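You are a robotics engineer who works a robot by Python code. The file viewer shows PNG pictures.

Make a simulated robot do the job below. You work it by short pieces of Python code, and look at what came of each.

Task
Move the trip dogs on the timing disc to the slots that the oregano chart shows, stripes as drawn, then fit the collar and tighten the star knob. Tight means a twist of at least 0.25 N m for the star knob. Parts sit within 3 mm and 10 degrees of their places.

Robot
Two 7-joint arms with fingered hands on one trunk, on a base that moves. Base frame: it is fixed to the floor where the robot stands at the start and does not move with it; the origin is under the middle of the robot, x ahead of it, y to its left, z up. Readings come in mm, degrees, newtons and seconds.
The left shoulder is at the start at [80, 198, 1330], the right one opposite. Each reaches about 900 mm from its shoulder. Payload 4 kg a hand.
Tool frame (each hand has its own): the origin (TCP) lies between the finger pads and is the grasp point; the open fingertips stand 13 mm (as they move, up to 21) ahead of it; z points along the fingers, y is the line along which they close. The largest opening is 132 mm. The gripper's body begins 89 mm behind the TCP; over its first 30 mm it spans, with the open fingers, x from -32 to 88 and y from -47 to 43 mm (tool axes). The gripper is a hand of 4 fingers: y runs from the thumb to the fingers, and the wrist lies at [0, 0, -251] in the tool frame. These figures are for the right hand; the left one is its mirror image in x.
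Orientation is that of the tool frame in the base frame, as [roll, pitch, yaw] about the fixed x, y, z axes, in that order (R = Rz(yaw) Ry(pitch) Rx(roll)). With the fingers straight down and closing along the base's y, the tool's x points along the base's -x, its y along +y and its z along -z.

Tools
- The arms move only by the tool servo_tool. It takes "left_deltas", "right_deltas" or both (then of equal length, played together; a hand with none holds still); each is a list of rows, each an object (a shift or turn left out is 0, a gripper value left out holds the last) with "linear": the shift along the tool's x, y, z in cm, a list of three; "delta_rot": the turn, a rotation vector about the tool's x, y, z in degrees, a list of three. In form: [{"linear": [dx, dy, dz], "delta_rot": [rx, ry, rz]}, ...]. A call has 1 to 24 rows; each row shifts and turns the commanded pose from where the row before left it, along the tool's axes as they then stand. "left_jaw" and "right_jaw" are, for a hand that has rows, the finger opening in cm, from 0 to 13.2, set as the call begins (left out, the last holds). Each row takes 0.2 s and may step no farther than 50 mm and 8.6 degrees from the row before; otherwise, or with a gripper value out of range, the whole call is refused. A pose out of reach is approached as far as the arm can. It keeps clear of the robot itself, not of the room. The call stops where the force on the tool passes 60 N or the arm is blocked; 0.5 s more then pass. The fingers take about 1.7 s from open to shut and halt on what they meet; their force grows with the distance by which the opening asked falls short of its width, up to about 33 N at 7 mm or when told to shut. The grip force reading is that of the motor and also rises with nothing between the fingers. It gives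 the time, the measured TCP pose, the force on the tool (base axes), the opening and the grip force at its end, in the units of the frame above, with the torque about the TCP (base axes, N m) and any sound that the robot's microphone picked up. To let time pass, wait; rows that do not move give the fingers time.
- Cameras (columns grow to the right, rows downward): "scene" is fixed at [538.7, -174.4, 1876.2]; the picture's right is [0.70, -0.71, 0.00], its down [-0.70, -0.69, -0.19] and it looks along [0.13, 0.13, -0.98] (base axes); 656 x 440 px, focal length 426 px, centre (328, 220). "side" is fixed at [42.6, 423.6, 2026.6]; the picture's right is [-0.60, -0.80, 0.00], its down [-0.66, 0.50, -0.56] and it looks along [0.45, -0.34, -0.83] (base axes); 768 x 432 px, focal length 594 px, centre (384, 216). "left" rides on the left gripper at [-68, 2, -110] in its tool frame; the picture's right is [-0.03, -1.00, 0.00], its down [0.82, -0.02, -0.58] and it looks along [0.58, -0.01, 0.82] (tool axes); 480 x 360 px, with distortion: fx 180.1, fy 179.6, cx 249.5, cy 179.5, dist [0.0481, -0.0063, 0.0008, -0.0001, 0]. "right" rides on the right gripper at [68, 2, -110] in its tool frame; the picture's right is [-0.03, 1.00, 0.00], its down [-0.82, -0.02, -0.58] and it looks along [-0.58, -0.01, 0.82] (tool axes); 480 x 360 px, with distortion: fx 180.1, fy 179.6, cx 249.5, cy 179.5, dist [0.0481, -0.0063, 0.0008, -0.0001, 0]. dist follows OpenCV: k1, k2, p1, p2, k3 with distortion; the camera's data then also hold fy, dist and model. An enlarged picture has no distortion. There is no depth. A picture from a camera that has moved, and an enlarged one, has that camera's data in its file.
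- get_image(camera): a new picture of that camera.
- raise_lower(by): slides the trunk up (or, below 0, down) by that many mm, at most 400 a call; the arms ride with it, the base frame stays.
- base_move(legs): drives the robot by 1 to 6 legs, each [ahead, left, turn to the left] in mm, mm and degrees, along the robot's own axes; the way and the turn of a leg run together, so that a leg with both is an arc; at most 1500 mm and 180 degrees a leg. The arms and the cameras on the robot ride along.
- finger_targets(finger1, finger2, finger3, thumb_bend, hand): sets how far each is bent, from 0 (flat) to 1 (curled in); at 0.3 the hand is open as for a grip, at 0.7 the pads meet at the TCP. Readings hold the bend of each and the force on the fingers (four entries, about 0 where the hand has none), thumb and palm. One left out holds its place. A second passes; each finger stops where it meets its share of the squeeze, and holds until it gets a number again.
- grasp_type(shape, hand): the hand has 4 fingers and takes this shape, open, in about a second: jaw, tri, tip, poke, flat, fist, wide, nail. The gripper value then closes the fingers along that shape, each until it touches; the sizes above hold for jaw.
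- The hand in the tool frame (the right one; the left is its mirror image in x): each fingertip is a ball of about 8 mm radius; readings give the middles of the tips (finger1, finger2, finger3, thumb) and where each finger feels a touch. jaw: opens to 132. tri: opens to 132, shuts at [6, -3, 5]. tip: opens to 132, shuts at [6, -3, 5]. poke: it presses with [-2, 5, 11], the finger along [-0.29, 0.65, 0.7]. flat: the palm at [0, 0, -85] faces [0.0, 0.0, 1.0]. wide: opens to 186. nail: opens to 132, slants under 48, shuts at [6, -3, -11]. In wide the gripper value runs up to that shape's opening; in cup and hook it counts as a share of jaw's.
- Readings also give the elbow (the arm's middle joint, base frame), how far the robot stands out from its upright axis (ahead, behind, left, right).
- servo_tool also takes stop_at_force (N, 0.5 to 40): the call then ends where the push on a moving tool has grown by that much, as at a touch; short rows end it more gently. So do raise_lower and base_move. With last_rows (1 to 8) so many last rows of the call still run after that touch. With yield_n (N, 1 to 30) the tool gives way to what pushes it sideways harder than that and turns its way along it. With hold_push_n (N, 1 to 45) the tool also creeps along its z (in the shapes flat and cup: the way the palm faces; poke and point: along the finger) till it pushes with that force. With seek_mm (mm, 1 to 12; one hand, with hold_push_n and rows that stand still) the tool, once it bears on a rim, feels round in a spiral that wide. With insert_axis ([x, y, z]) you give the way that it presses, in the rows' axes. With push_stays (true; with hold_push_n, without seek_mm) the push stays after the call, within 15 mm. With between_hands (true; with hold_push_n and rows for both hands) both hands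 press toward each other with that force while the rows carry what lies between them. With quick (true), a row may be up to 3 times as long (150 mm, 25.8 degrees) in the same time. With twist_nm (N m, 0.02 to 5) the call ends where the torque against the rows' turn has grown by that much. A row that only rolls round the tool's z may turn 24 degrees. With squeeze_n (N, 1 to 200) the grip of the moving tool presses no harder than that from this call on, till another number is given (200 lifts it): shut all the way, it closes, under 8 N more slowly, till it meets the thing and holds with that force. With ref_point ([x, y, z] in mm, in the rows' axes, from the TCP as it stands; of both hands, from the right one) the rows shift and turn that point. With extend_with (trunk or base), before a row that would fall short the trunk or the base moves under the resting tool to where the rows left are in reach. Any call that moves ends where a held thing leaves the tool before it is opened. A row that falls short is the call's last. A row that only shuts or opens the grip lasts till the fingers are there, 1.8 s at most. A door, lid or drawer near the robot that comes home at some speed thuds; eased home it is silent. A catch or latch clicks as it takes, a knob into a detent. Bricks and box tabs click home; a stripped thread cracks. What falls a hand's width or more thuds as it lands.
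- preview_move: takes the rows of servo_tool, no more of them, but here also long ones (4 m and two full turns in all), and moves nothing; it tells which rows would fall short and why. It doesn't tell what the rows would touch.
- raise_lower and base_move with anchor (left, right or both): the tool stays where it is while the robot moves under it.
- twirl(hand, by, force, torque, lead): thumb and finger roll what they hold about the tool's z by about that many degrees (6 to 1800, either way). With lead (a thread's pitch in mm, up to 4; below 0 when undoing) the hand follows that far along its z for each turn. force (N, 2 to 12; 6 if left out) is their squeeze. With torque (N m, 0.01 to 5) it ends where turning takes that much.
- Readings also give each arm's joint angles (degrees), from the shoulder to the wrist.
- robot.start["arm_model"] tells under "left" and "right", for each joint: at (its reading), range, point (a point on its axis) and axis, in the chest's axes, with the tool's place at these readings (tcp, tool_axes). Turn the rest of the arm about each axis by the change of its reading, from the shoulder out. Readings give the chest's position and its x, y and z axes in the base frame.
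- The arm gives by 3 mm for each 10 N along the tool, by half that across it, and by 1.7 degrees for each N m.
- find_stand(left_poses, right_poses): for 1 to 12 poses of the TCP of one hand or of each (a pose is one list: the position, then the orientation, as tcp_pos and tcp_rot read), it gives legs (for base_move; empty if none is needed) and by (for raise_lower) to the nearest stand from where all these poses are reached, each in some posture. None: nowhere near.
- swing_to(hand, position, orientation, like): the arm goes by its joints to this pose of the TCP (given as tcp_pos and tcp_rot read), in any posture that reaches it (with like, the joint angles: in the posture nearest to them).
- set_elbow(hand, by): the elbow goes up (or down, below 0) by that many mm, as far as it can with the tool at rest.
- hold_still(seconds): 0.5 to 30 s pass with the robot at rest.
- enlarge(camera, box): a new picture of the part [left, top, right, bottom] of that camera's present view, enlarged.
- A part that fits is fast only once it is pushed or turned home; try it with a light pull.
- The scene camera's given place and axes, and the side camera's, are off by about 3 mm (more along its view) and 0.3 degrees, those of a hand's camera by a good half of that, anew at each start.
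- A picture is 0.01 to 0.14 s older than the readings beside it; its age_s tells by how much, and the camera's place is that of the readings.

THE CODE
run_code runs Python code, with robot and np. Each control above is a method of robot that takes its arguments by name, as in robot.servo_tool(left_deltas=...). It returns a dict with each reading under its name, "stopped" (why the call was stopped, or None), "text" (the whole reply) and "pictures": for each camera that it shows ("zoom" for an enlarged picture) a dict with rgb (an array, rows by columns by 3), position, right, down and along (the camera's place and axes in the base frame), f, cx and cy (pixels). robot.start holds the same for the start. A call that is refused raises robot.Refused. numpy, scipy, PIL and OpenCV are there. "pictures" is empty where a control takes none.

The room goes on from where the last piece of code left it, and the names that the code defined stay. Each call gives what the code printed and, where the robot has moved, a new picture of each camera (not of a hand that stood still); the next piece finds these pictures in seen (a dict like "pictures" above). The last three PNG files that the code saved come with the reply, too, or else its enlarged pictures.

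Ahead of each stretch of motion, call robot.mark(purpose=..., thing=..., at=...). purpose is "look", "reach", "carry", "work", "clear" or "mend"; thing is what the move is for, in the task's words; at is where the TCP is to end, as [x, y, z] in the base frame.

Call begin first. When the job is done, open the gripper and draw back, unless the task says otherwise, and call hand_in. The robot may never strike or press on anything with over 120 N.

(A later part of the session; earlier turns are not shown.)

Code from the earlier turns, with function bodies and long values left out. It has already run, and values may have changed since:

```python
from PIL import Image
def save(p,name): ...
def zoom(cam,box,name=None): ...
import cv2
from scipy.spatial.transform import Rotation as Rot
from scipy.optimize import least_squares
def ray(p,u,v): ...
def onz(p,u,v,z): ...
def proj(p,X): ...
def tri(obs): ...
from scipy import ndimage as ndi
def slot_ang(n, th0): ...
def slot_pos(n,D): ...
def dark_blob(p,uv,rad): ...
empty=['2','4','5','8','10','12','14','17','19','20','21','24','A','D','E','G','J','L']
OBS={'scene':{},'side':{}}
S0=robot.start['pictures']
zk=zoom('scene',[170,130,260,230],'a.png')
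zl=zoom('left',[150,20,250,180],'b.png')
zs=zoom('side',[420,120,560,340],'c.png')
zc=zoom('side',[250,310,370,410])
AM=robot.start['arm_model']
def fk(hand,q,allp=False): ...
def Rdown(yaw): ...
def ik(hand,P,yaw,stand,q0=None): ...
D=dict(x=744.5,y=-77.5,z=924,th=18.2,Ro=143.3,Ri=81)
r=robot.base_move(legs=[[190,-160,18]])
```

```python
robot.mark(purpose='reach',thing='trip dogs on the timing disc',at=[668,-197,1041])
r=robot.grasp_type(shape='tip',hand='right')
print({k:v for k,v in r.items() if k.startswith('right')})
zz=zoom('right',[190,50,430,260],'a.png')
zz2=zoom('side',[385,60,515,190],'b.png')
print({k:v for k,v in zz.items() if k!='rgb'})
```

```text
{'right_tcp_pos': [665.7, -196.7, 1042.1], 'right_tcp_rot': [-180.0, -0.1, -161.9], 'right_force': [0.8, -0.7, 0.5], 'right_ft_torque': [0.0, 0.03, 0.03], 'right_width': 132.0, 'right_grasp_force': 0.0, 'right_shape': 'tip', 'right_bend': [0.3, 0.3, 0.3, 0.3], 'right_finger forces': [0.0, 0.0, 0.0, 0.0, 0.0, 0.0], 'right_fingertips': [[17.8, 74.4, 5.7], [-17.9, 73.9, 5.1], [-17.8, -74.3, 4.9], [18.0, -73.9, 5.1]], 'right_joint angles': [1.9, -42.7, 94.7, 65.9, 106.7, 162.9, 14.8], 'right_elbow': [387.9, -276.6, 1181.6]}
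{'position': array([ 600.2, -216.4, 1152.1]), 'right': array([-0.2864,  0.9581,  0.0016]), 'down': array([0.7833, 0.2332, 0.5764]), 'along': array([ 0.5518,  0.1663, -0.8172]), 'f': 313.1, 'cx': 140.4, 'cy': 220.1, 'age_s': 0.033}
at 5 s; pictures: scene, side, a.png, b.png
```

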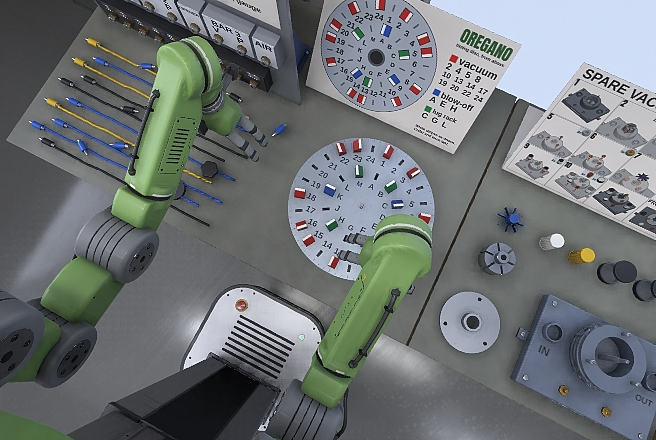

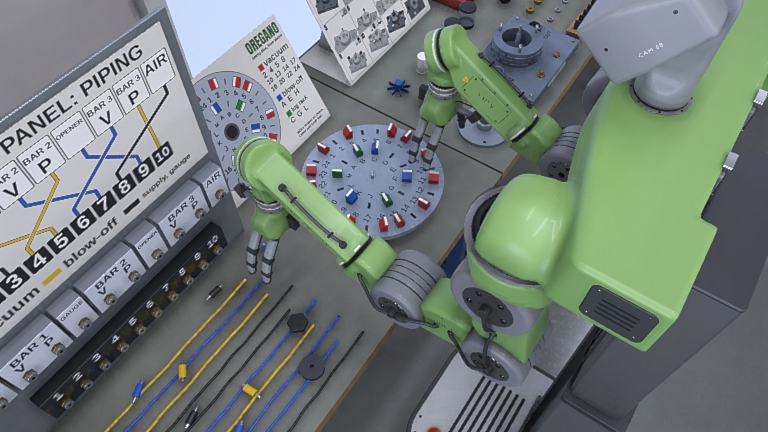

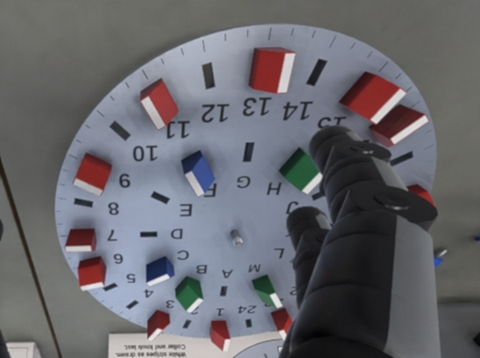

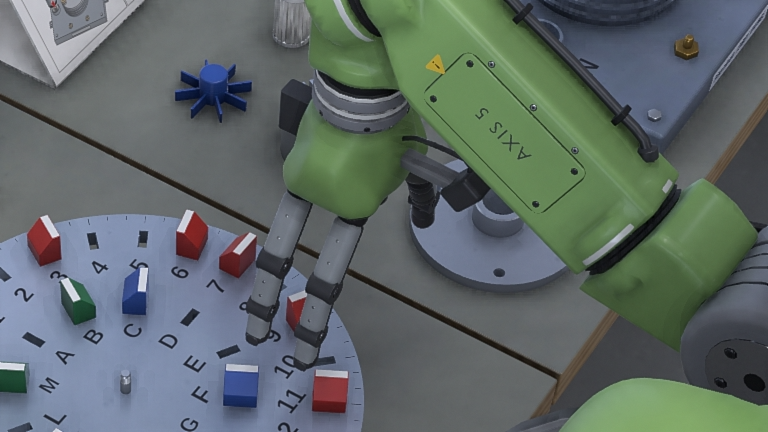

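```python
def pose(r,hand): 
    return np.array(r[hand+'_tcp_pos'],float), Rot.from_euler('xyz',r[hand+'_tcp_rot'],degrees=True).as_matrix()
import os,glob
def hzoom(cam,P0,X,half=40):
    u,v=proj(P0,X)[0]
    w,h=half,half*0.75
    u=min(max(u,w),480-w); v=min(max(v,h),360-h)
    return robot.enlarge(camera=cam,box=[int(u-w),int(v-h),int(u-w)+int(2*w),int(v-h)+int(2*h)])
def slot_corners(n,D,L=16.9,W=7.0):
    a=np.radians(slot_ang(n,D['th'])); er=np.array([np.cos(a),np.sin(a),0]); et=np.array([-er[1],er[0],0]); c=slot_pos(n,D)
    return np.array([c+sx*L/2*er+sy*W/2*et for sx,sy in((1,1),(1,-1),(-1,-1),(-1,1))])
def find_slot(p,n,D,show=None):
    # rectify the picture onto the disc's top, in the slot's axes (10 px per mm), and find the dark rectangle
    a=np.radians(slot_ang(n,D['th'])); er=np.array([np.cos(a),np.sin(a),0]); et=np.array([-er[1],er[0],0]); c=slot_pos(n,D)
    gx,gy=np.meshgrid(np.arange(-150,151)/10,np.arange(-95,96)/10)
    X=c+gx.reshape(-1,1)*er+gy.reshape(-1,1)*et
    uv=proj(p,X).astype(np.float32)
    im=cv2.remap(np.asarray(p['rgb']).astype(np.float32),uv[:,0].reshape(gx.shape),uv[:,1].reshape(gx.shape),cv2.INTER_LINEAR)
    g=cv2.GaussianBlur(im[...,2],(0,0),1.5)
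    bg=np.percentile(g,70); m=g<bg*0.74
    lab,nl=ndi.label(m); best=None
    for i in range(1,nl+1):
        mm=ndi.binary_fill_holes(lab==i); A=mm.sum()/100
        if not 95<A<145: continue
        ys,xs=np.nonzero(mm)
        L=np.sqrt(12*xs.var())/10; W=np.sqrt(12*ys.var())/10
        if not(15.5<L<18.5 and 6<W<8.2): continue
        best=(xs.mean()/10-15,ys.mean()/10-9.5,L,W)
    if show is not None: show.append(im.astype(np.uint8))
    if best is None: return None
    return c+best[0]*er+best[1]*et,best
HOBS=[]
def observe(names,D,hand='right',show=None,verbose=True):
    r0=robot.get_image(camera=hand); P0=r0['pictures'][hand]; out=[]
    for n in names:
        X=slot_pos(n,D); d=X-P0['position']
        if d@P0['along']<30: continue
        u,v=proj(P0,X)[0]
        if not(15<u<465 and 12<v<280): continue
        rr=hzoom(hand,P0,X,half=40); p=rr['pictures']['zoom']
        f=find_slot(p,n,D,show)
        if f is None: continue
        uv=proj(p,f[0])[0]; dr=ray(p,*uv)
        out.append(dict(n=n,o=np.array(p['position'],float),d=dr,cam=np.array([P0['right'],P0['down'],P0['along']]),hand=hand,k=len(HOBS)))
        if verbose: print(n,(f[0]-X)[:2].round(2),np.round(f[1],2))
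    HOBS.append(out); return out
sh=[]
o=observe(empty,D,show=sh)
print(robot.get_image(camera='right').keys())
Image.fromarray(np.vstack([np.hstack(sh[i*3:i*3+3]) for i in range(len(sh)//3)])).save('a.png')
```

```text
2 [-6.35 -6.19] [-6.68 -5.82 15.84  6.55]
4 [-6.14 -3.92] [-3.72 -6.27 15.99  6.54]
5 [-5.43 -2.92] [-2.1  -5.79 15.99  6.65]
8 [-1.77 -1.49] [ 1.39 -1.85 16.09  6.58]
10 [ 0.89 -2.29] [ 1.65  1.83 16.13  6.57]
12 [ 2.84 -4.04] [-0.17  4.94 16.19  6.62]
14 [ 3.34 -6.12] [-3.    6.3  16.27  6.51]
17 [ 1.76 -8.57] [-7.03  5.22 15.85  6.61]
A [-3.9  -6.82] [-5.84 -5.27 15.95  6.53]
D [-2.3  -3.73] [ 2.82 -3.35 16.16  6.61]
E [-0.85 -3.82] [ 3.92 -0.05 16.22  6.59]
G [ 1.22 -5.64] [ 0.6   5.74 16.13  6.61]
dict_keys(['stopped', 'text', 'taken', 'pictures'])
at 5 s; pictures: a.png
```

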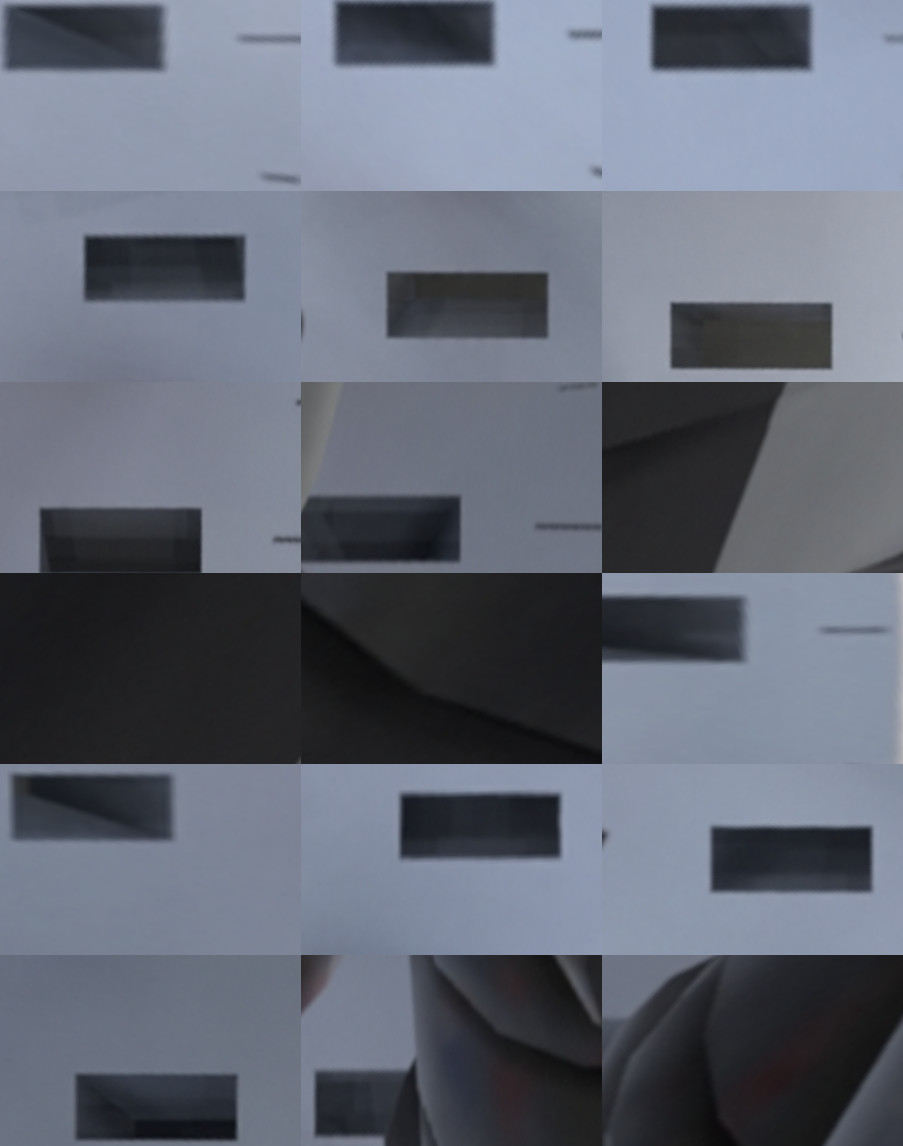

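```python
FIX={cam:[dict(n=n,o=np.array(p['position'],float),d=ray(p,u,v),cam=np.array([p['right'],p['down'],p['along']])) for n,(p,u,v) in OBS[cam].items()] for cam in OBS}
def corr(ob,e):
    C=ob['cam']; return ob['o']+C.T@e[:3], Rot.from_rotvec(C.T@np.radians(e[3:6])).apply(ob['d'])
CAL={}
def bundle(verbose=True,ps=0.25,rs=0.05):
    global D
    sets=[s for s in HOBS if len(s)>0]; ns=len(sets)
    def unpack(q): return dict(x=q[0],y=q[1],z=q[2],th=q[3],Ro=q[4],Ri=q[5])
    def err(ob,e,Dd,pe=None):
        o,d=corr(ob,e)
        if pe is not None: o=o+pe[:3]; d=Rot.from_rotvec(np.radians(pe[3:])).apply(d)
        X=o+d*(Dd['z']-o[2])/d[2]; return (X-slot_pos(ob['n'],Dd))[:2]
    def res(q):
        Dd=unpack(q); R=[]
        for i,cam in enumerate(('scene','side')):
            e=q[6+6*i:12+6*i]
            R+= [err(ob,e,Dd)/0.2 for ob in FIX[cam]]+[e/[3,3,5,.3,.3,.3]]
        for i in (0,1): R.append(q[18+6*i:24+6*i]/[1.7,1.7,3,.17,.17,.17])
        for j,s in enumerate(sets):
            e=q[18:24] if s[0]['hand']=='right' else q[24:30]; pe=q[30+6*j:36+6*j]
            R+=[err(ob,e,Dd,pe)/0.12 for ob in s]+[pe/[ps,ps,ps,rs,rs,rs]]
        return np.concatenate(R)
    q0=np.zeros(30+6*ns); q0[:6]=[D[k] for k in('x','y','z','th','Ro','Ri')]
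    s=least_squares(res,q0,loss='soft_l1',f_scale=2.0); D=unpack(s.x)
    sd_=np.sqrt(np.diag(np.linalg.inv(s.jac.T@s.jac)))
    CAL.update(scene=s.x[6:12],side=s.x[12:18],right=s.x[18:24],left=s.x[24:30],pe=s.x[30:].reshape(-1,6))
    if verbose:
        print({k:round(float(v),2) for k,v in D.items()},'sd',sd_[:6].round(2),'rms',np.sqrt(np.mean(s.fun**2)).round(2))
        for k in ('scene','side','right','left'): print(k,CAL[k].round(2))
        print(CAL['pe'].round(2))
bundle()
HOBS.clear()
o=observe(empty,D); bundle()
```

```text
{'x': 750.24, 'y': -79.71, 'z': 913.78, 'th': 18.3, 'Ro': 144.81, 'Ri': 81.88} sd [2.04 1.61 2.88 0.14 0.59 0.33] rms 0.35
scene [ 0.16 -0.17 -0.54  0.12  0.29 -0.24]
side [ 0.02  0.64  0.76 -0.07  0.08  0.06]
right [-0.07  0.08 -0.27 -0.04 -0.36 -0.15]
left [-0. -0. -0. -0.  0.  0.]
[[ 0.   -0.    0.   -0.02 -0.01 -0.  ]]
2 [-1.05  1.96] [-0.93  2.02 16.67  6.87]
4 [-1.46  1.86] [-2.14  1.01 16.69  6.87]
5 [-1.47  1.89] [-2.35  0.43 16.73  6.91]
8 [-1.12  1.95] [-2.01 -1.01 16.87  6.87]
10 [-0.8   1.76] [-1.22 -1.5  16.86  6.88]
12 [-0.61  1.69] [-0.42 -1.75 16.9   6.99]
14 [-0.74  1.92] [ 0.63 -1.96 17.02  7.  ]
24 [-0.52  2.39] [ 0.88  2.28 16.83  6.92]
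A [-0.68  2.04] [-0.    2.15 16.73  6.87]
D [-0.99  1.85] [-2.07 -0.36 16.91  6.96]
E [-0.85  1.79] [-1.58 -1.2  16.94  6.89]
G [-0.65  1.8 ] [ 0.05 -1.92 16.89  6.93]
{'x': 750.2, 'y': -79.68, 'z': 913.59, 'th': 18.3, 'Ro': 144.82, 'Ri': 81.9} sd [2.04 1.61 2.88 0.14 0.59 0.33] rms 0.28
scene [ 0.13 -0.14 -0.48  0.12  0.29 -0.23]
side [ 0.01  0.76  0.7  -0.07  0.08  0.06]
right [-0.1   0.12 -0.28 -0.02 -0.35 -0.15]
left [-0. -0.  0.  0.  0.  0.]
[[ 0.   -0.    0.   -0.02 -0.01 -0.  ]]
at 5 s; pictures: 098_zoom.png, 099_zoom.png, 100_zoom.png
```

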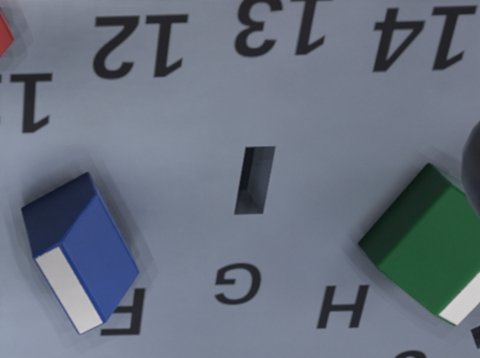

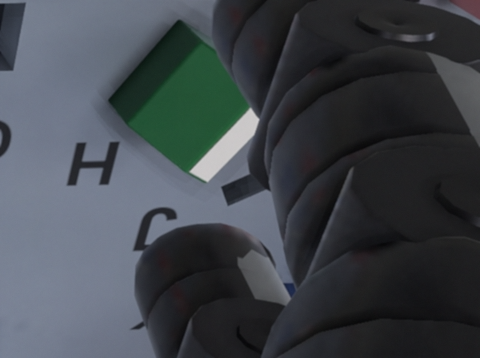

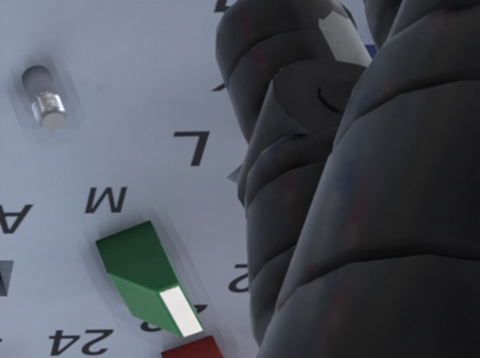

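```python
ST={'r':r}
def wrap(a): return (a+180)%360-180
def yaw_of(R): return np.degrees(np.arctan2(R[1,0],R[0,0]))
def rows_from(P0,R0,poses):
    rows=[]; P,R=np.array(P0,float),R0
    for Pn,Rn in poses:
        rows.append({'linear':(R.T@(np.array(Pn)-P)/10).round(4).tolist(),'delta_rot':np.degrees(Rot.from_matrix(R.T@Rn).as_rotvec()).round(4).tolist()})
        P,R=np.array(Pn,float),Rn
    return rows
def ease(n,k=0.5):
    t=np.arange(1,n+1)/n; return (1-k)*t+k*(0.5-0.5*np.cos(np.pi*t))
def line(P0,R0,P1,R1,n=None,dyaw=None,step=35):
    if dyaw is None: dyaw=wrap(yaw_of(R1)-yaw_of(R0))
    if n is None: n=max(2,int(np.ceil(max(np.linalg.norm(np.array(P1)-P0)*1.3/step,abs(dyaw)*1.3/8.4))))
    Rz=lambda a: Rot.from_euler('z',a,degrees=True).as_matrix()
    rem=Rot.from_matrix((Rz(dyaw)@R0).T@R1).as_rotvec()
    return [(P0+(np.array(P1)-P0)*s, Rz(dyaw*s)@R0@Rot.from_rotvec(rem*s).as_matrix()) for s in ease(n)]
def brief(r,hand='right'):
    print('t',r['t'],'stop',r['stopped'],'pos',r[hand+'_tcp_pos'],'rot',r[hand+'_tcp_rot'],'F',r[hand+'_force'],'T',r[hand+'_ft_torque'],'w',r[hand+'_width'],'g',r[hand+'_grasp_force'])
    for l in r['text'].split('\n'):
        if any(w in l.lower() for w in('sound','heard','click','thud','short','sank','seek')): print('   >>',l)
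def play(hand,poses,start=None,**kw):
    P0,R0=pose(ST['r'],hand) if start is None else start
    rows=rows_from(P0,R0,poses)
    if 'jaw' in kw: kw[hand+'_jaw']=kw.pop('jaw')
    r=robot.servo_tool(**{hand+'_deltas':rows},**kw); ST['r']=r; brief(r,hand); return r
P0,R0=pose(ST['r'],'right')
yaw=slot_ang('9',D['th'])+270
P1=slot_pos('9',D)+[0,0,68]-Rdown(yaw)@np.array([6,-3,0])
robot.mark(purpose='reach',thing='red trip dog in slot 9',at=P1.round().tolist())
r=play('right',line(P0,R0,P1,Rdown(yaw),n=7),jaw=4.4)
print(P1,yaw,r['text'])
```

```text
t 7.0 stop None pos [726.0, -220.7, 981.5] rot [179.8, 0.0, 168.5] F [0.1, 0.4, -0.3] T [-0.03, -0.01, -0.02] w 43.1 g 0.1
[ 727.31709155 -219.77489036  981.58786226] 168.3010649803582 t: 7.0
left_tcp_pos: [638.6, 214.1, 1040.4]
left_tcp_rot: [180.0, -0.1, -161.8]
left_force: [-0.4, 0.6, 0.0]
left_ft_torque: [-0.01, -0.05, -0.01]
left_width: 132.1
left_grasp_force: 0.1
left_shape: jaw
left_bend: [0.3, 0.3, 0.3, 0.3]
left_finger forces: [0.1, 0.0, 0.0, 0.1, 0.0, 0.0]
left_fingertips: [[-17.6, 74.6, 5.0], [17.9, 74.2, 5.6], [17.6, -73.5, 5.1], [-18.4, -74.6, 5.2]]
left_joint angles: [-0.9, -9.5, 76.6, 50.6, 107.0, 162.6, -162.1]
left_elbow: [361.0, 131.1, 1182.6]
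right_tcp_pos: [726.0, -220.7, 981.5]
right_tcp_rot: [179.8, 0.0, 168.5]
right_force: [0.1, 0.4, -0.3]
right_ft_torque: [-0.03, -0.01, -0.02]
right_width: 43.1
right_grasp_force: 0.1
right_shape: tip
right_bend: [0.57, 0.57, 0.57, 0.57]
right_finger forces: [0.0, 0.0, 0.0, 0.1, 0.0, 0.0]
right_fingertips: [[18.0, 30.1, 5.6], [-17.8, 29.8, 4.3], [-18.1, -30.0, 5.3], [18.3, -29.6, 5.5]]
right_joint angles: [7.9, -22.5, 71.5, 64.9, 118.1, 150.5, 49.6]
right_elbow: [434.6, -272.6, 1144.2]
right joints allow a turn about the tool's z of: [130.0, -230.0]
trunk travel left (down, up): [-792.0, 48.0]
robot x, y, heading: [211.9, -126.5, 18.0]
stands out: [605.0, 275.0, 275.0, 320.0]
chest position: [215.7, -124.3, 1381.9]
chest axes: [[0.9505, 0.3109, -0.0022], [-0.3109, 0.9505, 0.0002], [0.0021, 0.0005, 1.0]]
at 7 s; pictures: scene, right, side
```

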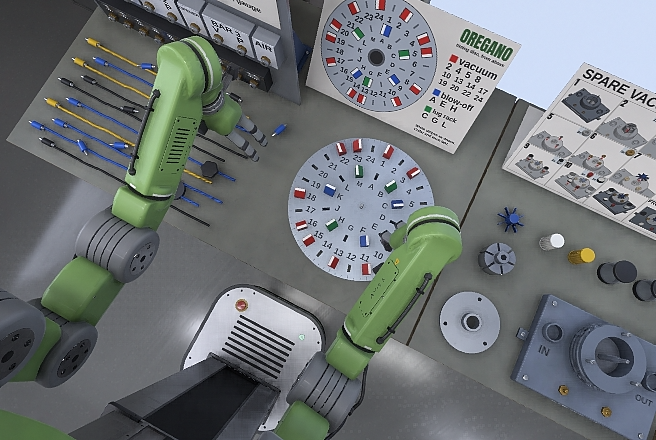

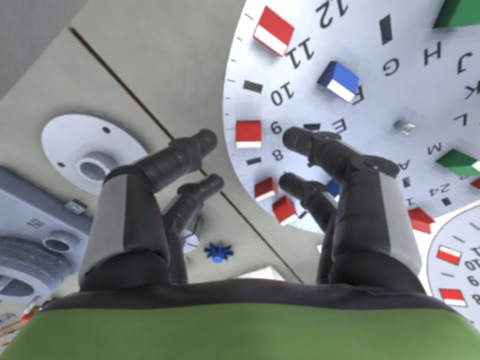

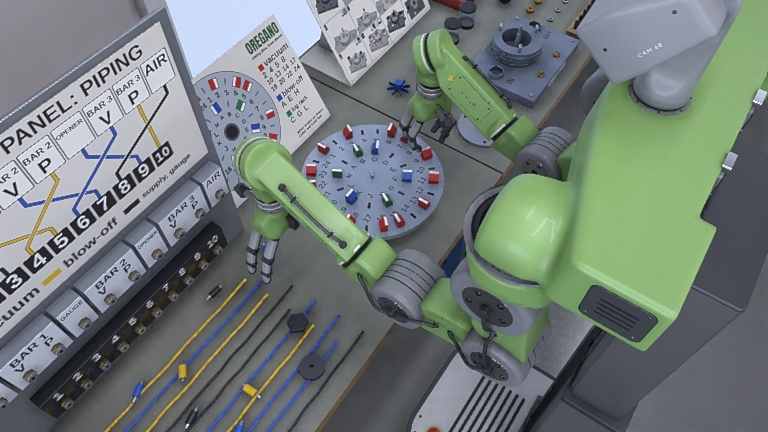

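```python
o=observe(empty,D,verbose=False); bundle()
p=zoom('right',[90,60,410,300],'a.png')
P,R=pose(ST['r'],'right')
def rectify(p,O,ex,ey,xr,yr,s=5):
    gx,gy=np.meshgrid(np.arange(xr[0]*s,xr[1]*s)/s,np.arange(yr[0]*s,yr[1]*s)/s)
    uv=proj(p,O+gx.reshape(-1,1)*ex+gy.reshape(-1,1)*ey).astype(np.float32)
    im=cv2.remap(np.asarray(p['rgb']).astype(np.uint8),uv[:,0].reshape(gx.shape),uv[:,1].reshape(gx.shape),cv2.INTER_LINEAR).copy()
    return im
def grid(im,xr,yr,s=5,d=10):
    im=im.copy()
    for x in range(int(np.ceil(xr[0]/d))*d,xr[1],d):
        im[::3,(x-xr[0])*s]=(255,255,0); cv2.putText(im,str(x),((x-xr[0])*s+2,10),0,0.35,(255,0,0),1)
    for y in range(int(np.ceil(yr[0]/d))*d,yr[1],d):
        im[(y-yr[0])*s,::3]=(255,255,0); cv2.putText(im,str(y),(2,(y-yr[0])*s+10),0,0.35,(255,0,0),1)
    return im
im=rectify(p,P+R[:,0]*18,R[:,1],R[:,2],(-90,90),(-80,30))
im=np.clip((im/255.)**0.6*255,0,255).astype(np.uint8)
Image.fromarray(grid(im,(-90,90),(-80,30))).save('b.png')
zoom('side',[380,85,490,160],'c.png');
```

```text
{'x': 755.95, 'y': -77.35, 'z': 909.77, 'th': 18.48, 'Ro': 145.29, 'Ri': 82.17} sd [1.03 1.02 3.05 0.14 0.46 0.26] rms 0.41
scene [ 2.02 -3.06  1.42  0.21  0.31 -0.42]
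side [-2.06  0.54  1.17 -0.07 -0.04 -0.09]
right [-0.6   3.06  5.65 -0.03 -0.26 -0.29]
left [ 0. -0. -0. -0.  0. -0.]
[[-0.02  0.17  0.07 -0.01  0.    0.01]
 [-0.01 -0.19 -0.06 -0.02 -0.   -0.01]]
at 7 s; pictures: a.png, b.png, c.png
```

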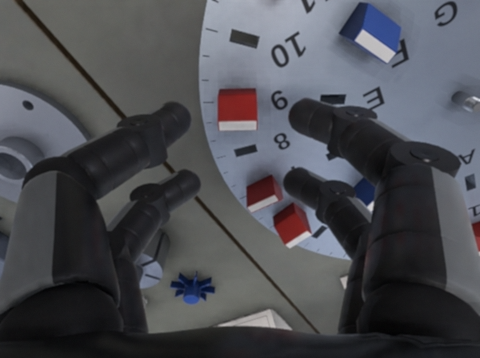

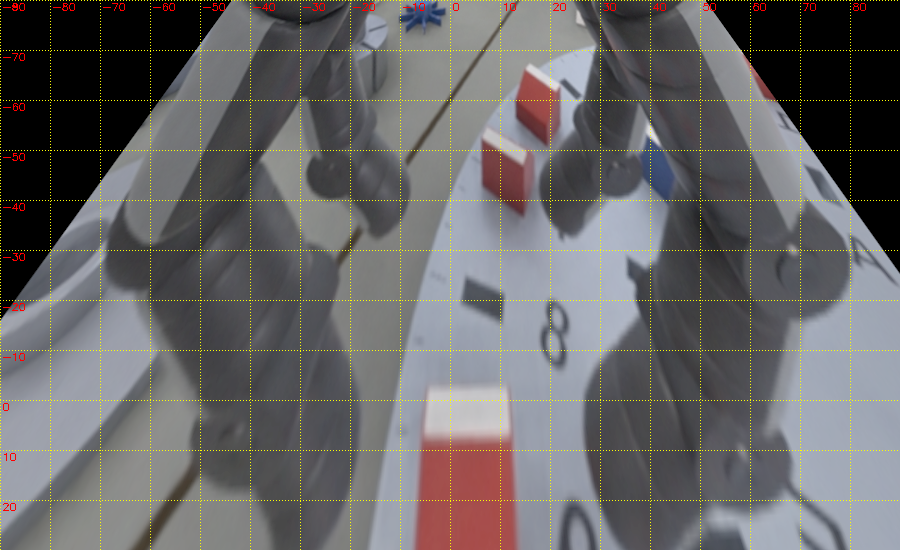

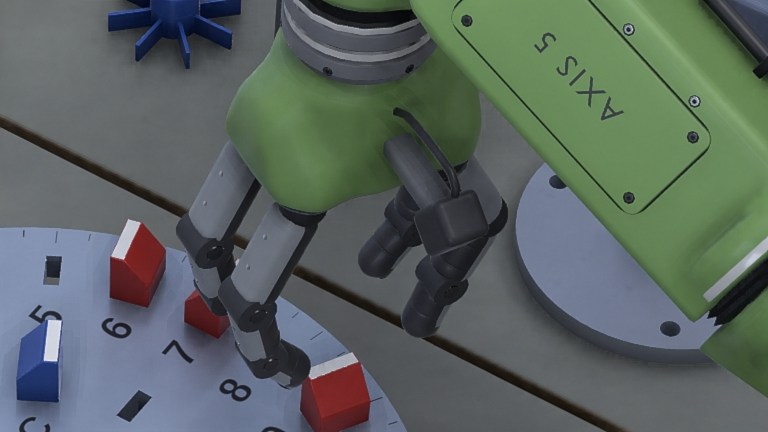

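```python
p=zoom('right',[180,110,330,210])
im=np.clip((np.asarray(p['rgb'])/255.)**0.6*255,0,255).astype(np.uint8); im=cv2.resize(im,None,fx=2,fy=2,interpolation=cv2.INTER_CUBIC)
def sphere_outline(p,C,rad=8,n=60):
    d=C-p['position']; L=np.linalg.norm(d); d/=L; a=np.cross(d,[1,0.3,0.1]); a/=np.linalg.norm(a); b=np.cross(d,a)
    t=np.linspace(0,2*np.pi,n); rr=rad*np.sqrt(1-(rad/L)**2)
    return proj(p,C-d*rad*rad/L+rr*(np.outer(np.cos(t),a)+np.outer(np.sin(t),b)))
for tp in ST['r']['right_fingertips']:
    for u,v in sphere_outline(p,P+R@np.array(tp)): cv2.circle(im,(int(u*2+.5),int(v*2+.5)),1,(255,255,0),-1)
Image.fromarray(im).save('a.png')
print(R.T@(p['position']-P), R.T@p['along'])
for s in HOBS:
    print('set')
    for ob in s:
        X=ob['o']+ob['d']*(913-ob['o'][2])/ob['d'][2]; print(ob['n'],X.round(1))
```

```text
[  68.55932223    5.31543859 -110.28211753] [-0.57714844 -0.01319314  0.81655892]
set
2 [894.8 -68.9 913. ]
4 [ 879.1 -142.7  913. ]
5 [ 857.7 -174.   913. ]
8 [ 758.  -222.4  913. ]
10 [ 684.6 -207.3  913. ]
12 [ 628.7 -157.3  913. ]
14 [604.9 -85.7 913. ]
24 [871.7   2.9 913. ]
A [828.1 -51.4 913. ]
D [ 775.5 -155.4  913. ]
E [ 733.2 -157.9  913. ]
G [ 672.1 -103.3  913. ]
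set
8 [ 759.3 -219.2  913. ]
10 [ 685.7 -204.1  913. ]
24 [873.7   7.4 913. ]
A [829.7 -47.5 913. ]
G [672.9 -99.9 913. ]
at 7 s; pictures: a.png
```

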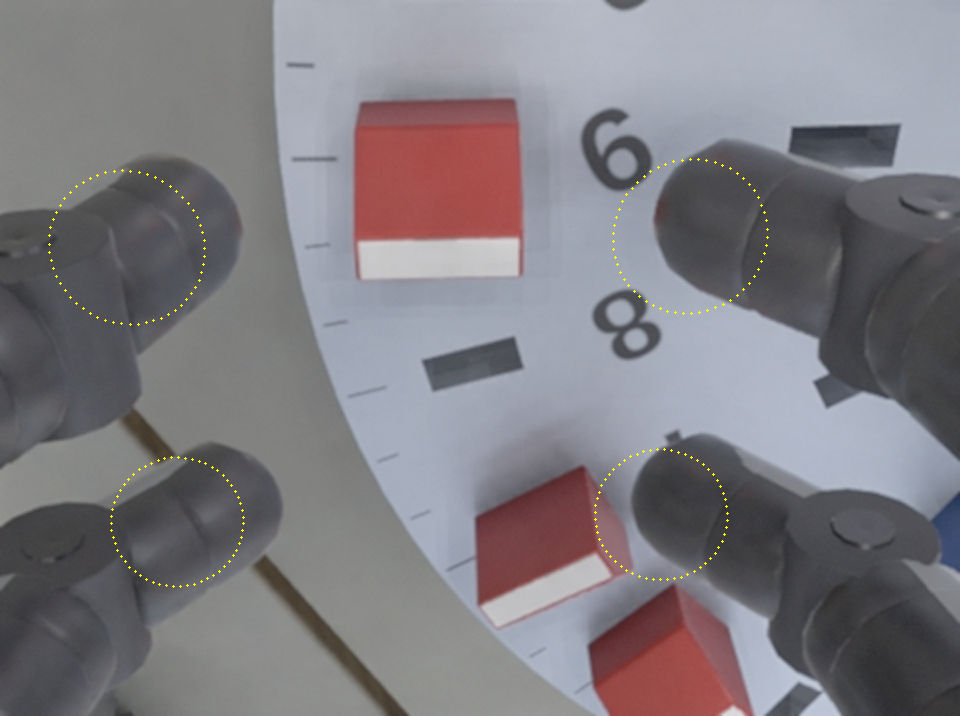

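```python
print('reading',P, 'nominal cam',P+R@[68,2,-110])
print('move pic',ST['r']['pictures']['right']['position'] if 'right' in ST['r']['pictures'] else None, ST['r']['pictures'].keys())
print('seen',{k:v['position'] for k,v in seen.items()})
print('HOBS',[ob['o'] for ob in HOBS[1]],[ob['o'] for ob in HOBS[0]][:3])
for i in range(3):
    g=robot.get_image(camera='right'); print(g['text'],g['taken'],{k:v for k,v in g['pictures']['right'].items() if k in('position','right','down','along','age_s')})
print(p['position'],p['right'],p['along'])
```

```text
reading [ 726.  -220.7  981.5] nominal cam [ 659.68730189 -205.5594063  1091.50631115]
move pic None dict_keys([])
seen {'scene': array([ 538.7, -174.4, 1876.2]), 'right': array([ 659.8, -202.2, 1091.8]), 'left': array([ 702. ,  238.3, 1150.9]), 'side': array([  42.6,  423.6, 2026.6])}
HOBS [array([ 659.8, -202.2, 1091.8]), array([ 659.8, -202.2, 1091.8]), array([ 659.8, -202.2, 1091.8]), array([ 659.8, -202.2, 1091.8]), array([ 659.8, -202.2, 1091.8])] [array([ 600.2, -216.4, 1152.1]), array([ 600.2, -216.4, 1152.1]), array([ 600.2, -216.4, 1152.1])]
taken  {'position': array([ 659.8, -202.2, 1091.8]), 'right': array([0.2239, 0.9746, 0.005 ]), 'down': array([ 0.7952, -0.1856,  0.5772]), 'along': array([ 0.5635, -0.1252, -0.8166]), 'age_s': 0.046}
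taken  {'position': array([ 659.8, -202.2, 1091.8]), 'right': array([0.2239, 0.9746, 0.005 ]), 'down': array([ 0.7952, -0.1856,  0.5772]), 'along': array([ 0.5635, -0.1252, -0.8166]), 'age_s': 0.046}
taken  {'position': array([ 659.8, -202.2, 1091.8]), 'right': array([0.2239, 0.9746, 0.005 ]), 'down': array([ 0.7952, -0.1856,  0.5772]), 'along': array([ 0.5635, -0.1252, -0.8166]), 'age_s': 0.046}
[ 659.8 -202.2 1091.8] [0.2239 0.9746 0.005 ] [ 0.5635 -0.1252 -0.8166]
at 7 s; pictures: none, as the robot has not moved
```

```python
r2=robot.hold_still(seconds=0.5)
print(r2['text'])
g=robot.get_image(camera='right')['pictures']['right']; print({k:v for k,v in g.items() if k in('position','right','down','along','age_s')})
for rr in (ST['r'],r2):
    for hand in ('right','left'):
        Pf,Rf=fk(hand,rr[hand+'_joint angles']); C=np.array(rr['chest axes']).T
        print(hand,'fk',(np.array(rr['chest position'])+C@Pf).round(1),rr[hand+'_tcp_pos'])
```

```text
t: 7.5
left_tcp_pos: [638.5, 214.1, 1040.4]
left_tcp_rot: [180.0, -0.1, -161.8]
left_force: [0.6, -0.4, -1.1]
left_mean force: [0.1, 0.08, -0.09]
left_ft_torque: [0.0, 0.03, 0.05]
left_width: 132.1
left_grasp_force: 0.0
left_shape: jaw
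left_bend: [0.3, 0.3, 0.3, 0.3]
left_finger forces: [0.1, 0.0, 0.0, 0.1, 0.0, 0.0]
left_fingertips: [[-17.6, 74.6, 5.0], [17.9, 74.2, 5.6], [17.6, -73.5, 5.1], [-18.4, -74.6, 5.2]]
left_joint angles: [-0.9, -9.5, 76.6, 50.6, 107.0, 162.6, -162.1]
left_elbow: [361.0, 131.1, 1182.6]
right_tcp_pos: [726.1, -220.7, 981.6]
right_tcp_rot: [179.8, 0.0, 168.5]
right_force: [0.6, 0.1, -0.5]
right_mean force: [0.22, -0.32, -0.22]
right_ft_torque: [0.01, 0.0, 0.01]
right_width: 43.6
right_grasp_force: 0.1
right_shape: tip
right_bend: [0.57, 0.57, 0.57, 0.57]
right_finger forces: [0.0, 0.0, 0.1, 0.1, 0.1, 0.1]
right_fingertips: [[18.0, 30.1, 5.6], [-17.8, 29.8, 4.3], [-18.1, -30.0, 5.3], [18.3, -29.6, 5.5]]
right_joint angles: [7.9, -22.4, 71.5, 64.8, 118.0, 150.5, 49.5]
right_elbow: [434.6, -272.6, 1144.2]
trunk travel left (down, up): [-792.0, 48.0]
robot x, y, heading: [211.9, -126.5, 18.0]
stands out: [605.0, 275.0, 275.0, 320.0]
chest position: [215.6, -124.3, 1381.9]
chest axes: [[0.9505, 0.3109, -0.0021], [-0.3109, 0.9505, 0.0001], [0.002, 0.0005, 1.0]]
{'position': array([ 659.9, -202.2, 1091.9]), 'right': array([0.2239, 0.9746, 0.0049]), 'down': array([ 0.7952, -0.1855,  0.5771]), 'along': array([ 0.5634, -0.1253, -0.8166]), 'age_s': 0.024}
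right fk [ 724.9 -219.1  983. ] [726.0, -220.7, 981.5]
left fk [ 636.5  214.2 1042.5] [638.6, 214.1, 1040.4]
right fk [ 725.3 -219.4  983.2] [726.1, -220.7, 981.6]
left fk [ 636.4  214.2 1042.6] [638.5, 214.1, 1040.4]
at 8 s; pictures: scene, side
```

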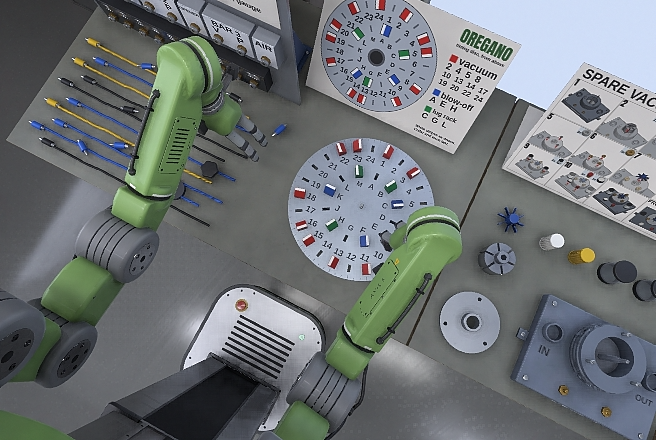

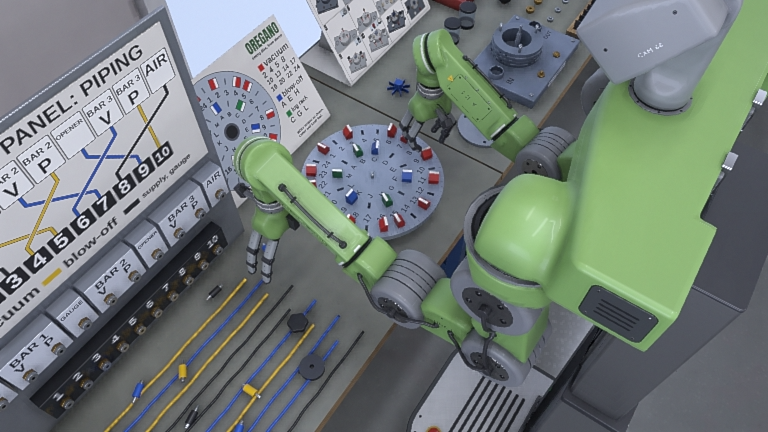

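```python
# nominal camera axes in the tool frame (right hand)
def cam_nom():
    al=np.array([-0.5772,-0.0140,0.8165]); rt=np.array([-0.0245,0.9997,0.0]); al/=np.linalg.norm(al); rt-=al*(rt@al); rt/=np.linalg.norm(rt); return np.array([rt,np.cross(al,rt),al])
for pic,rd in ((robot.start['pictures']['right'],robot.start),(g,r2),(zz,r)):
    Rr=pose(rd,'right')[1]; print((np.array([pic['right'],pic['down'],pic['along']])@Rr).round(4))
CN=cam_nom(); print(CN.round(4))
def toolcam(p,C=None,o=None):
    C=CN if C is None else C
    q=dict(p); q['position']=np.array([68,2,-110.]) if o is None else o; q['right'],q['down'],q['along']=C; return q
def bright(p,gm=0.55,s=2):
    return cv2.resize(np.clip((np.asarray(p['rgb'])/255.)**gm*255,0,255).astype(np.uint8),None,fx=s,fy=s,interpolation=cv2.INTER_CUBIC)
pR=zoom('right',[270,110,430,250]); pL=zoom('right',[70,110,230,250])
Image.fromarray(bright(pR)).save('a.png'); Image.fromarray(bright(pL)).save('b.png')
```

```text
[[-0.0286  0.9996  0.0023]
 [-0.8166 -0.0219 -0.5768]
 [-0.5765 -0.0184  0.8169]]
[[-0.0251  0.9997 -0.0014]
 [-0.8162 -0.0212 -0.5772]
 [-0.5771 -0.0133  0.8166]]
[[ 0.4717  0.8818  0.0015]
 [-0.7211  0.3867 -0.5751]
 [-0.5076  0.2701  0.8181]]
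[[-2.440e-02  9.997e-01 -1.000e-04]
 [-8.162e-01 -2.000e-02 -5.774e-01]
 [-5.772e-01 -1.400e-02  8.165e-01]]
at 8 s; pictures: a.png, b.png
```

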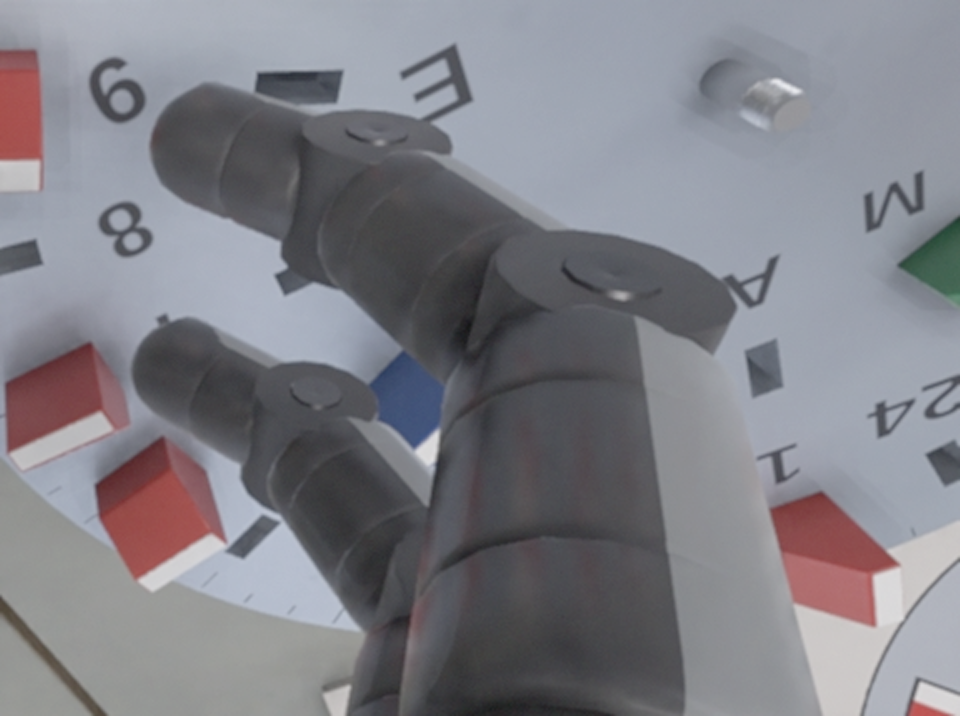

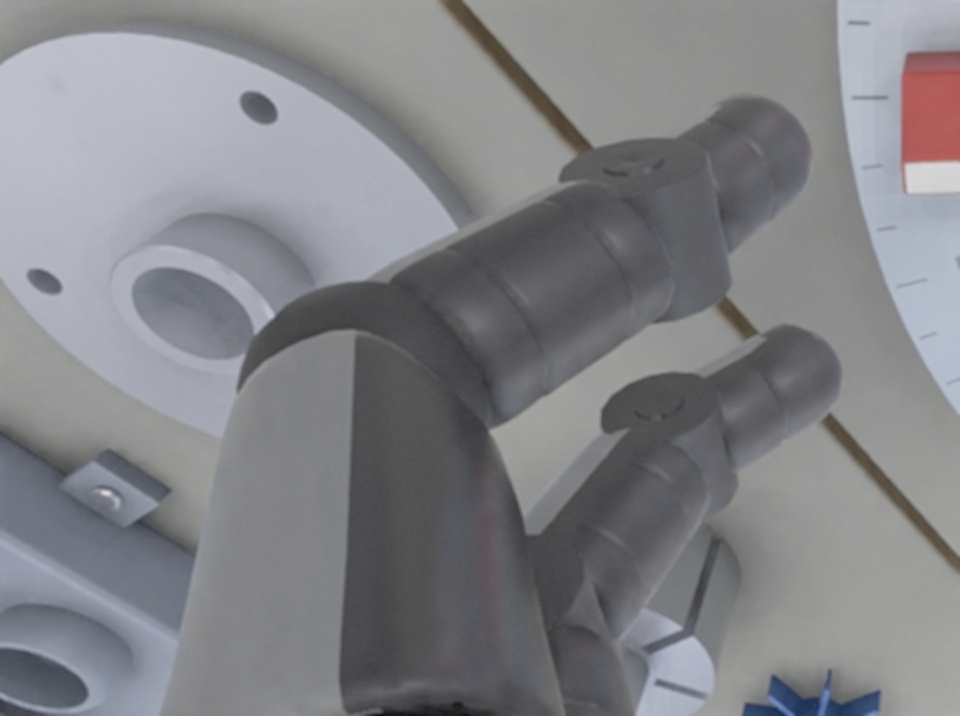

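```python
def twin(p,near,far):
    q=toolcam(p); q2=dict(q); q2['position']=q['position']+[36,0,0]
    return tri([(q,near[0]/2,near[1]/2),(q2,far[0]/2,far[1]/2)])
print('R distal cap',twin(pR,(377,132),(316,393)))
print('L distal cap',twin(pL,(634,164),(658,403)))
def onx(q,u,v,x):
    d=ray(q,u,v); o=q['position']; return o+d*(x-o[0])/d[0]
for x in (27,29,31): print('R mid cap',x,onx(toolcam(pR),612/2,273/2,x).round(1))
im=bright(pR); im2=bright(pL)
for tp in ([18,29.8,5],[-18,29.8,5],[18,-29.8,5],[-18,-29.8,5]):
    for I,pp in ((im,pR),(im2,pL)):
        for u,v in sphere_outline(toolcam(pp),np.array(tp,float)): cv2.circle(I,(int(u*2+.5),int(v*2+.5)),1,(255,255,0),-1)
Image.fromarray(np.hstack([im2[:500,500:],im[:500,:500]])).save('a.png')
```

```text
R distal cap (array([ 28.45250603,  44.41013364, -13.07266547]), [np.float64(0.014879581346173664), np.float64(0.014879581346195518)])
L distal cap (array([ 23.67156933, -42.39200552,  -5.97592075]), [np.float64(2.4063647916598985), np.float64(2.406364791659889)])
R mid cap 27 [ 27.   54.7 -41.6]
R mid cap 29 [ 29.   52.1 -44.9]
R mid cap 31 [ 31.   49.6 -48.3]
at 8 s; pictures: a.png
```

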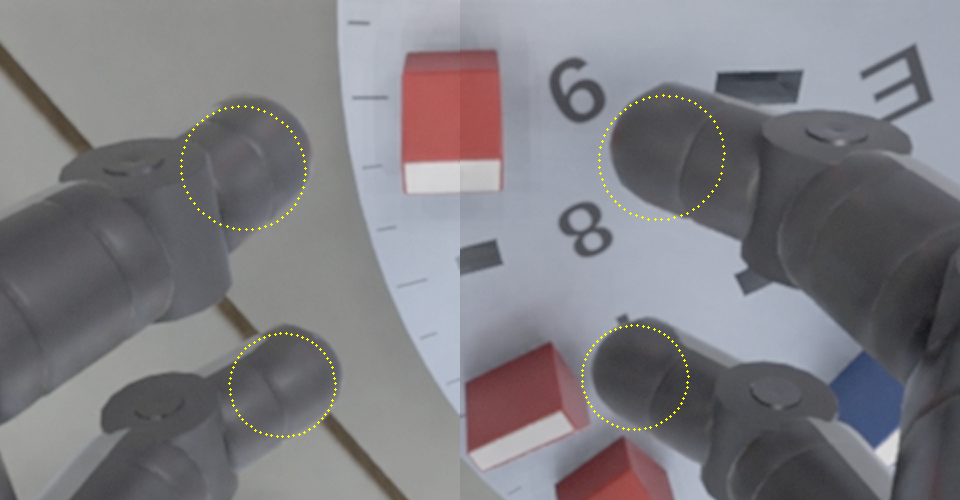

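```python
D=dict(x=750.2,y=-79.0,z=913.5,th=18.3,Ro=145,Ri=82)
bundle(ps=1.0,rs=0.1)
D['Ro']=145.0; D['Ri']=82.0
def pnp(obs,D,verbose=True):
    o0=obs[0]['o']; hand=obs[0]['hand']; e=CAL[hand]
    def f(q):
        Rq=Rot.from_rotvec(np.radians(q[3:])); R_=[]
        for ob in obs:
            o,d=corr(ob,e); o=o+q[:3]; d=Rq.apply(d); X=o+d*(D['z']-o[2])/d[2]
            dist=np.linalg.norm(X-o)
            R_.append((X-slot_pos(ob['n'],D))[:2]/(0.06*(dist/180)**2))
        return np.concatenate(R_+[q[:3]/2.0,q[3:]/0.12])
    s=least_squares(f,np.zeros(6),loss='soft_l1',f_scale=2.5)
    sd_=np.sqrt(np.diag(np.linalg.inv(s.jac.T@s.jac)))
    C=obs[0]['cam']; o=o0+C.T@e[:3]+s.x[:3]
    Cn=(Rot.from_rotvec(np.radians(s.x[3:]))*Rot.from_rotvec(C.T@np.radians(e[3:]))).apply(C)
    if verbose: print('pnp',[ob['n'] for ob in obs],'corr',s.x.round(2),'sd',sd_.round(2),'res',np.abs(s.fun[:-6]).max().round(1))
    return o,Cn
for s_ in HOBS: o,Cn=pnp(s_,D)
def withcam(p,o,C):
    q=dict(p); q['position']=np.array(o); q['right'],q['down'],q['along']=C; return q
# dog model: x radial (length), y toward the stripe side, z up from the disc's top
DG=dict(L=24.,W=18.,H=26.,h=15.,S=6.)
def dog_verts(G):
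    prof=[(G['W']/2,0),(G['W']/2,G['H']),(G['W']/2-G['S'],G['H']),(-G['W']/2,G['h']),(-G['W']/2,0)]
    return np.array([[sx*G['L']/2,y,z] for sx in(1,-1) for y,z in prof])
def dog_pose(n,side,D):
    # side: +1 stripe toward the lower number (anticlockwise), -1 toward the higher
    a=slot_ang(n,D['th'])+(0 if side>0 else 180)
    return slot_pos(n,D),Rot.from_euler('z',a,degrees=True).as_matrix()
EDG=[(i,(i+1)%5) for i in range(5)]+[(5+i,5+(i+1)%5) for i in range(5)]+[(i,i+5) for i in range(5)]
def draw_dog(im,p,Pd,Rd,s=2,col=(255,255,0)):
    uv=proj(p,dog_verts(DG)@Rd.T+Pd)*s+(s-1)/2
    for a,b in EDG: cv2.line(im,tuple((uv[a]*16).astype(int)),tuple((uv[b]*16).astype(int)),col,1,cv2.LINE_AA,4)
DOGS={'1':('r',1),'3':('r',-1),'6':('r',1),'7':('r',-1),'9':('r',1),'11':('r',1),'13':('r',-1),'15':('r',-1),'16':('r',1),'18':('r',-1),'22':('r',1),'23':('r',-1),'B':('g',1),'H':('g',-1),'M':('g',1),'C':('b',-1),'F':('b',1),'K':('b',-1)}
G0=robot.get_image(camera='right')['pictures']['right']
ims=[];DP={}
for n in ['9','11','F','7']:
    Pd,Rd=dog_pose(n,DOGS[n][1],D)
    p=withcam(hzoom('right',G0,Pd+[0,0,13],40)['pictures']['zoom'],o,Cn); DP[n]=p
    im=bright(p,0.9,2); draw_dog(im,p,Pd,Rd); ims.append(im[60:660,130:830])
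Image.fromarray(np.vstack([np.hstack(ims[:2]),np.hstack(ims[2:])])).save('a.png')
```

```text
{'x': 752.08, 'y': -78.14, 'z': 912.43, 'th': 18.38, 'Ro': 144.96, 'Ri': 81.98} sd [1.89 1.57 2.9  0.14 0.56 0.32] rms 0.32
scene [ 0.44 -1.38  0.27  0.17  0.28 -0.31]
side [-0.93  0.95  0.65 -0.07  0.03 -0.01]
right [-0.6   1.12  1.65 -0.02 -0.28 -0.19]
left [ 0. -0. -0.  0. -0. -0.]
[[-0.07  1.12  0.07 -0.05 -0.01  0.01]
 [-0.08 -1.45 -0.01 -0.04  0.   -0.01]]
pnp ['2', '4', '5', '8', '10', '12', '14', '24', 'A', 'D', 'E', 'G'] corr [-0.09  1.05  0.14 -0.04 -0.01  0.01] sd [0.22 0.3  0.24 0.06 0.05 0.03] res 0.3
pnp ['8', '10', '24', 'A', 'G'] corr [-0.09 -1.49  0.03 -0.04  0.   -0.01] sd [0.21 0.22 0.15 0.06 0.06 0.03] res 0.4
at 8 s; pictures: a.png
```

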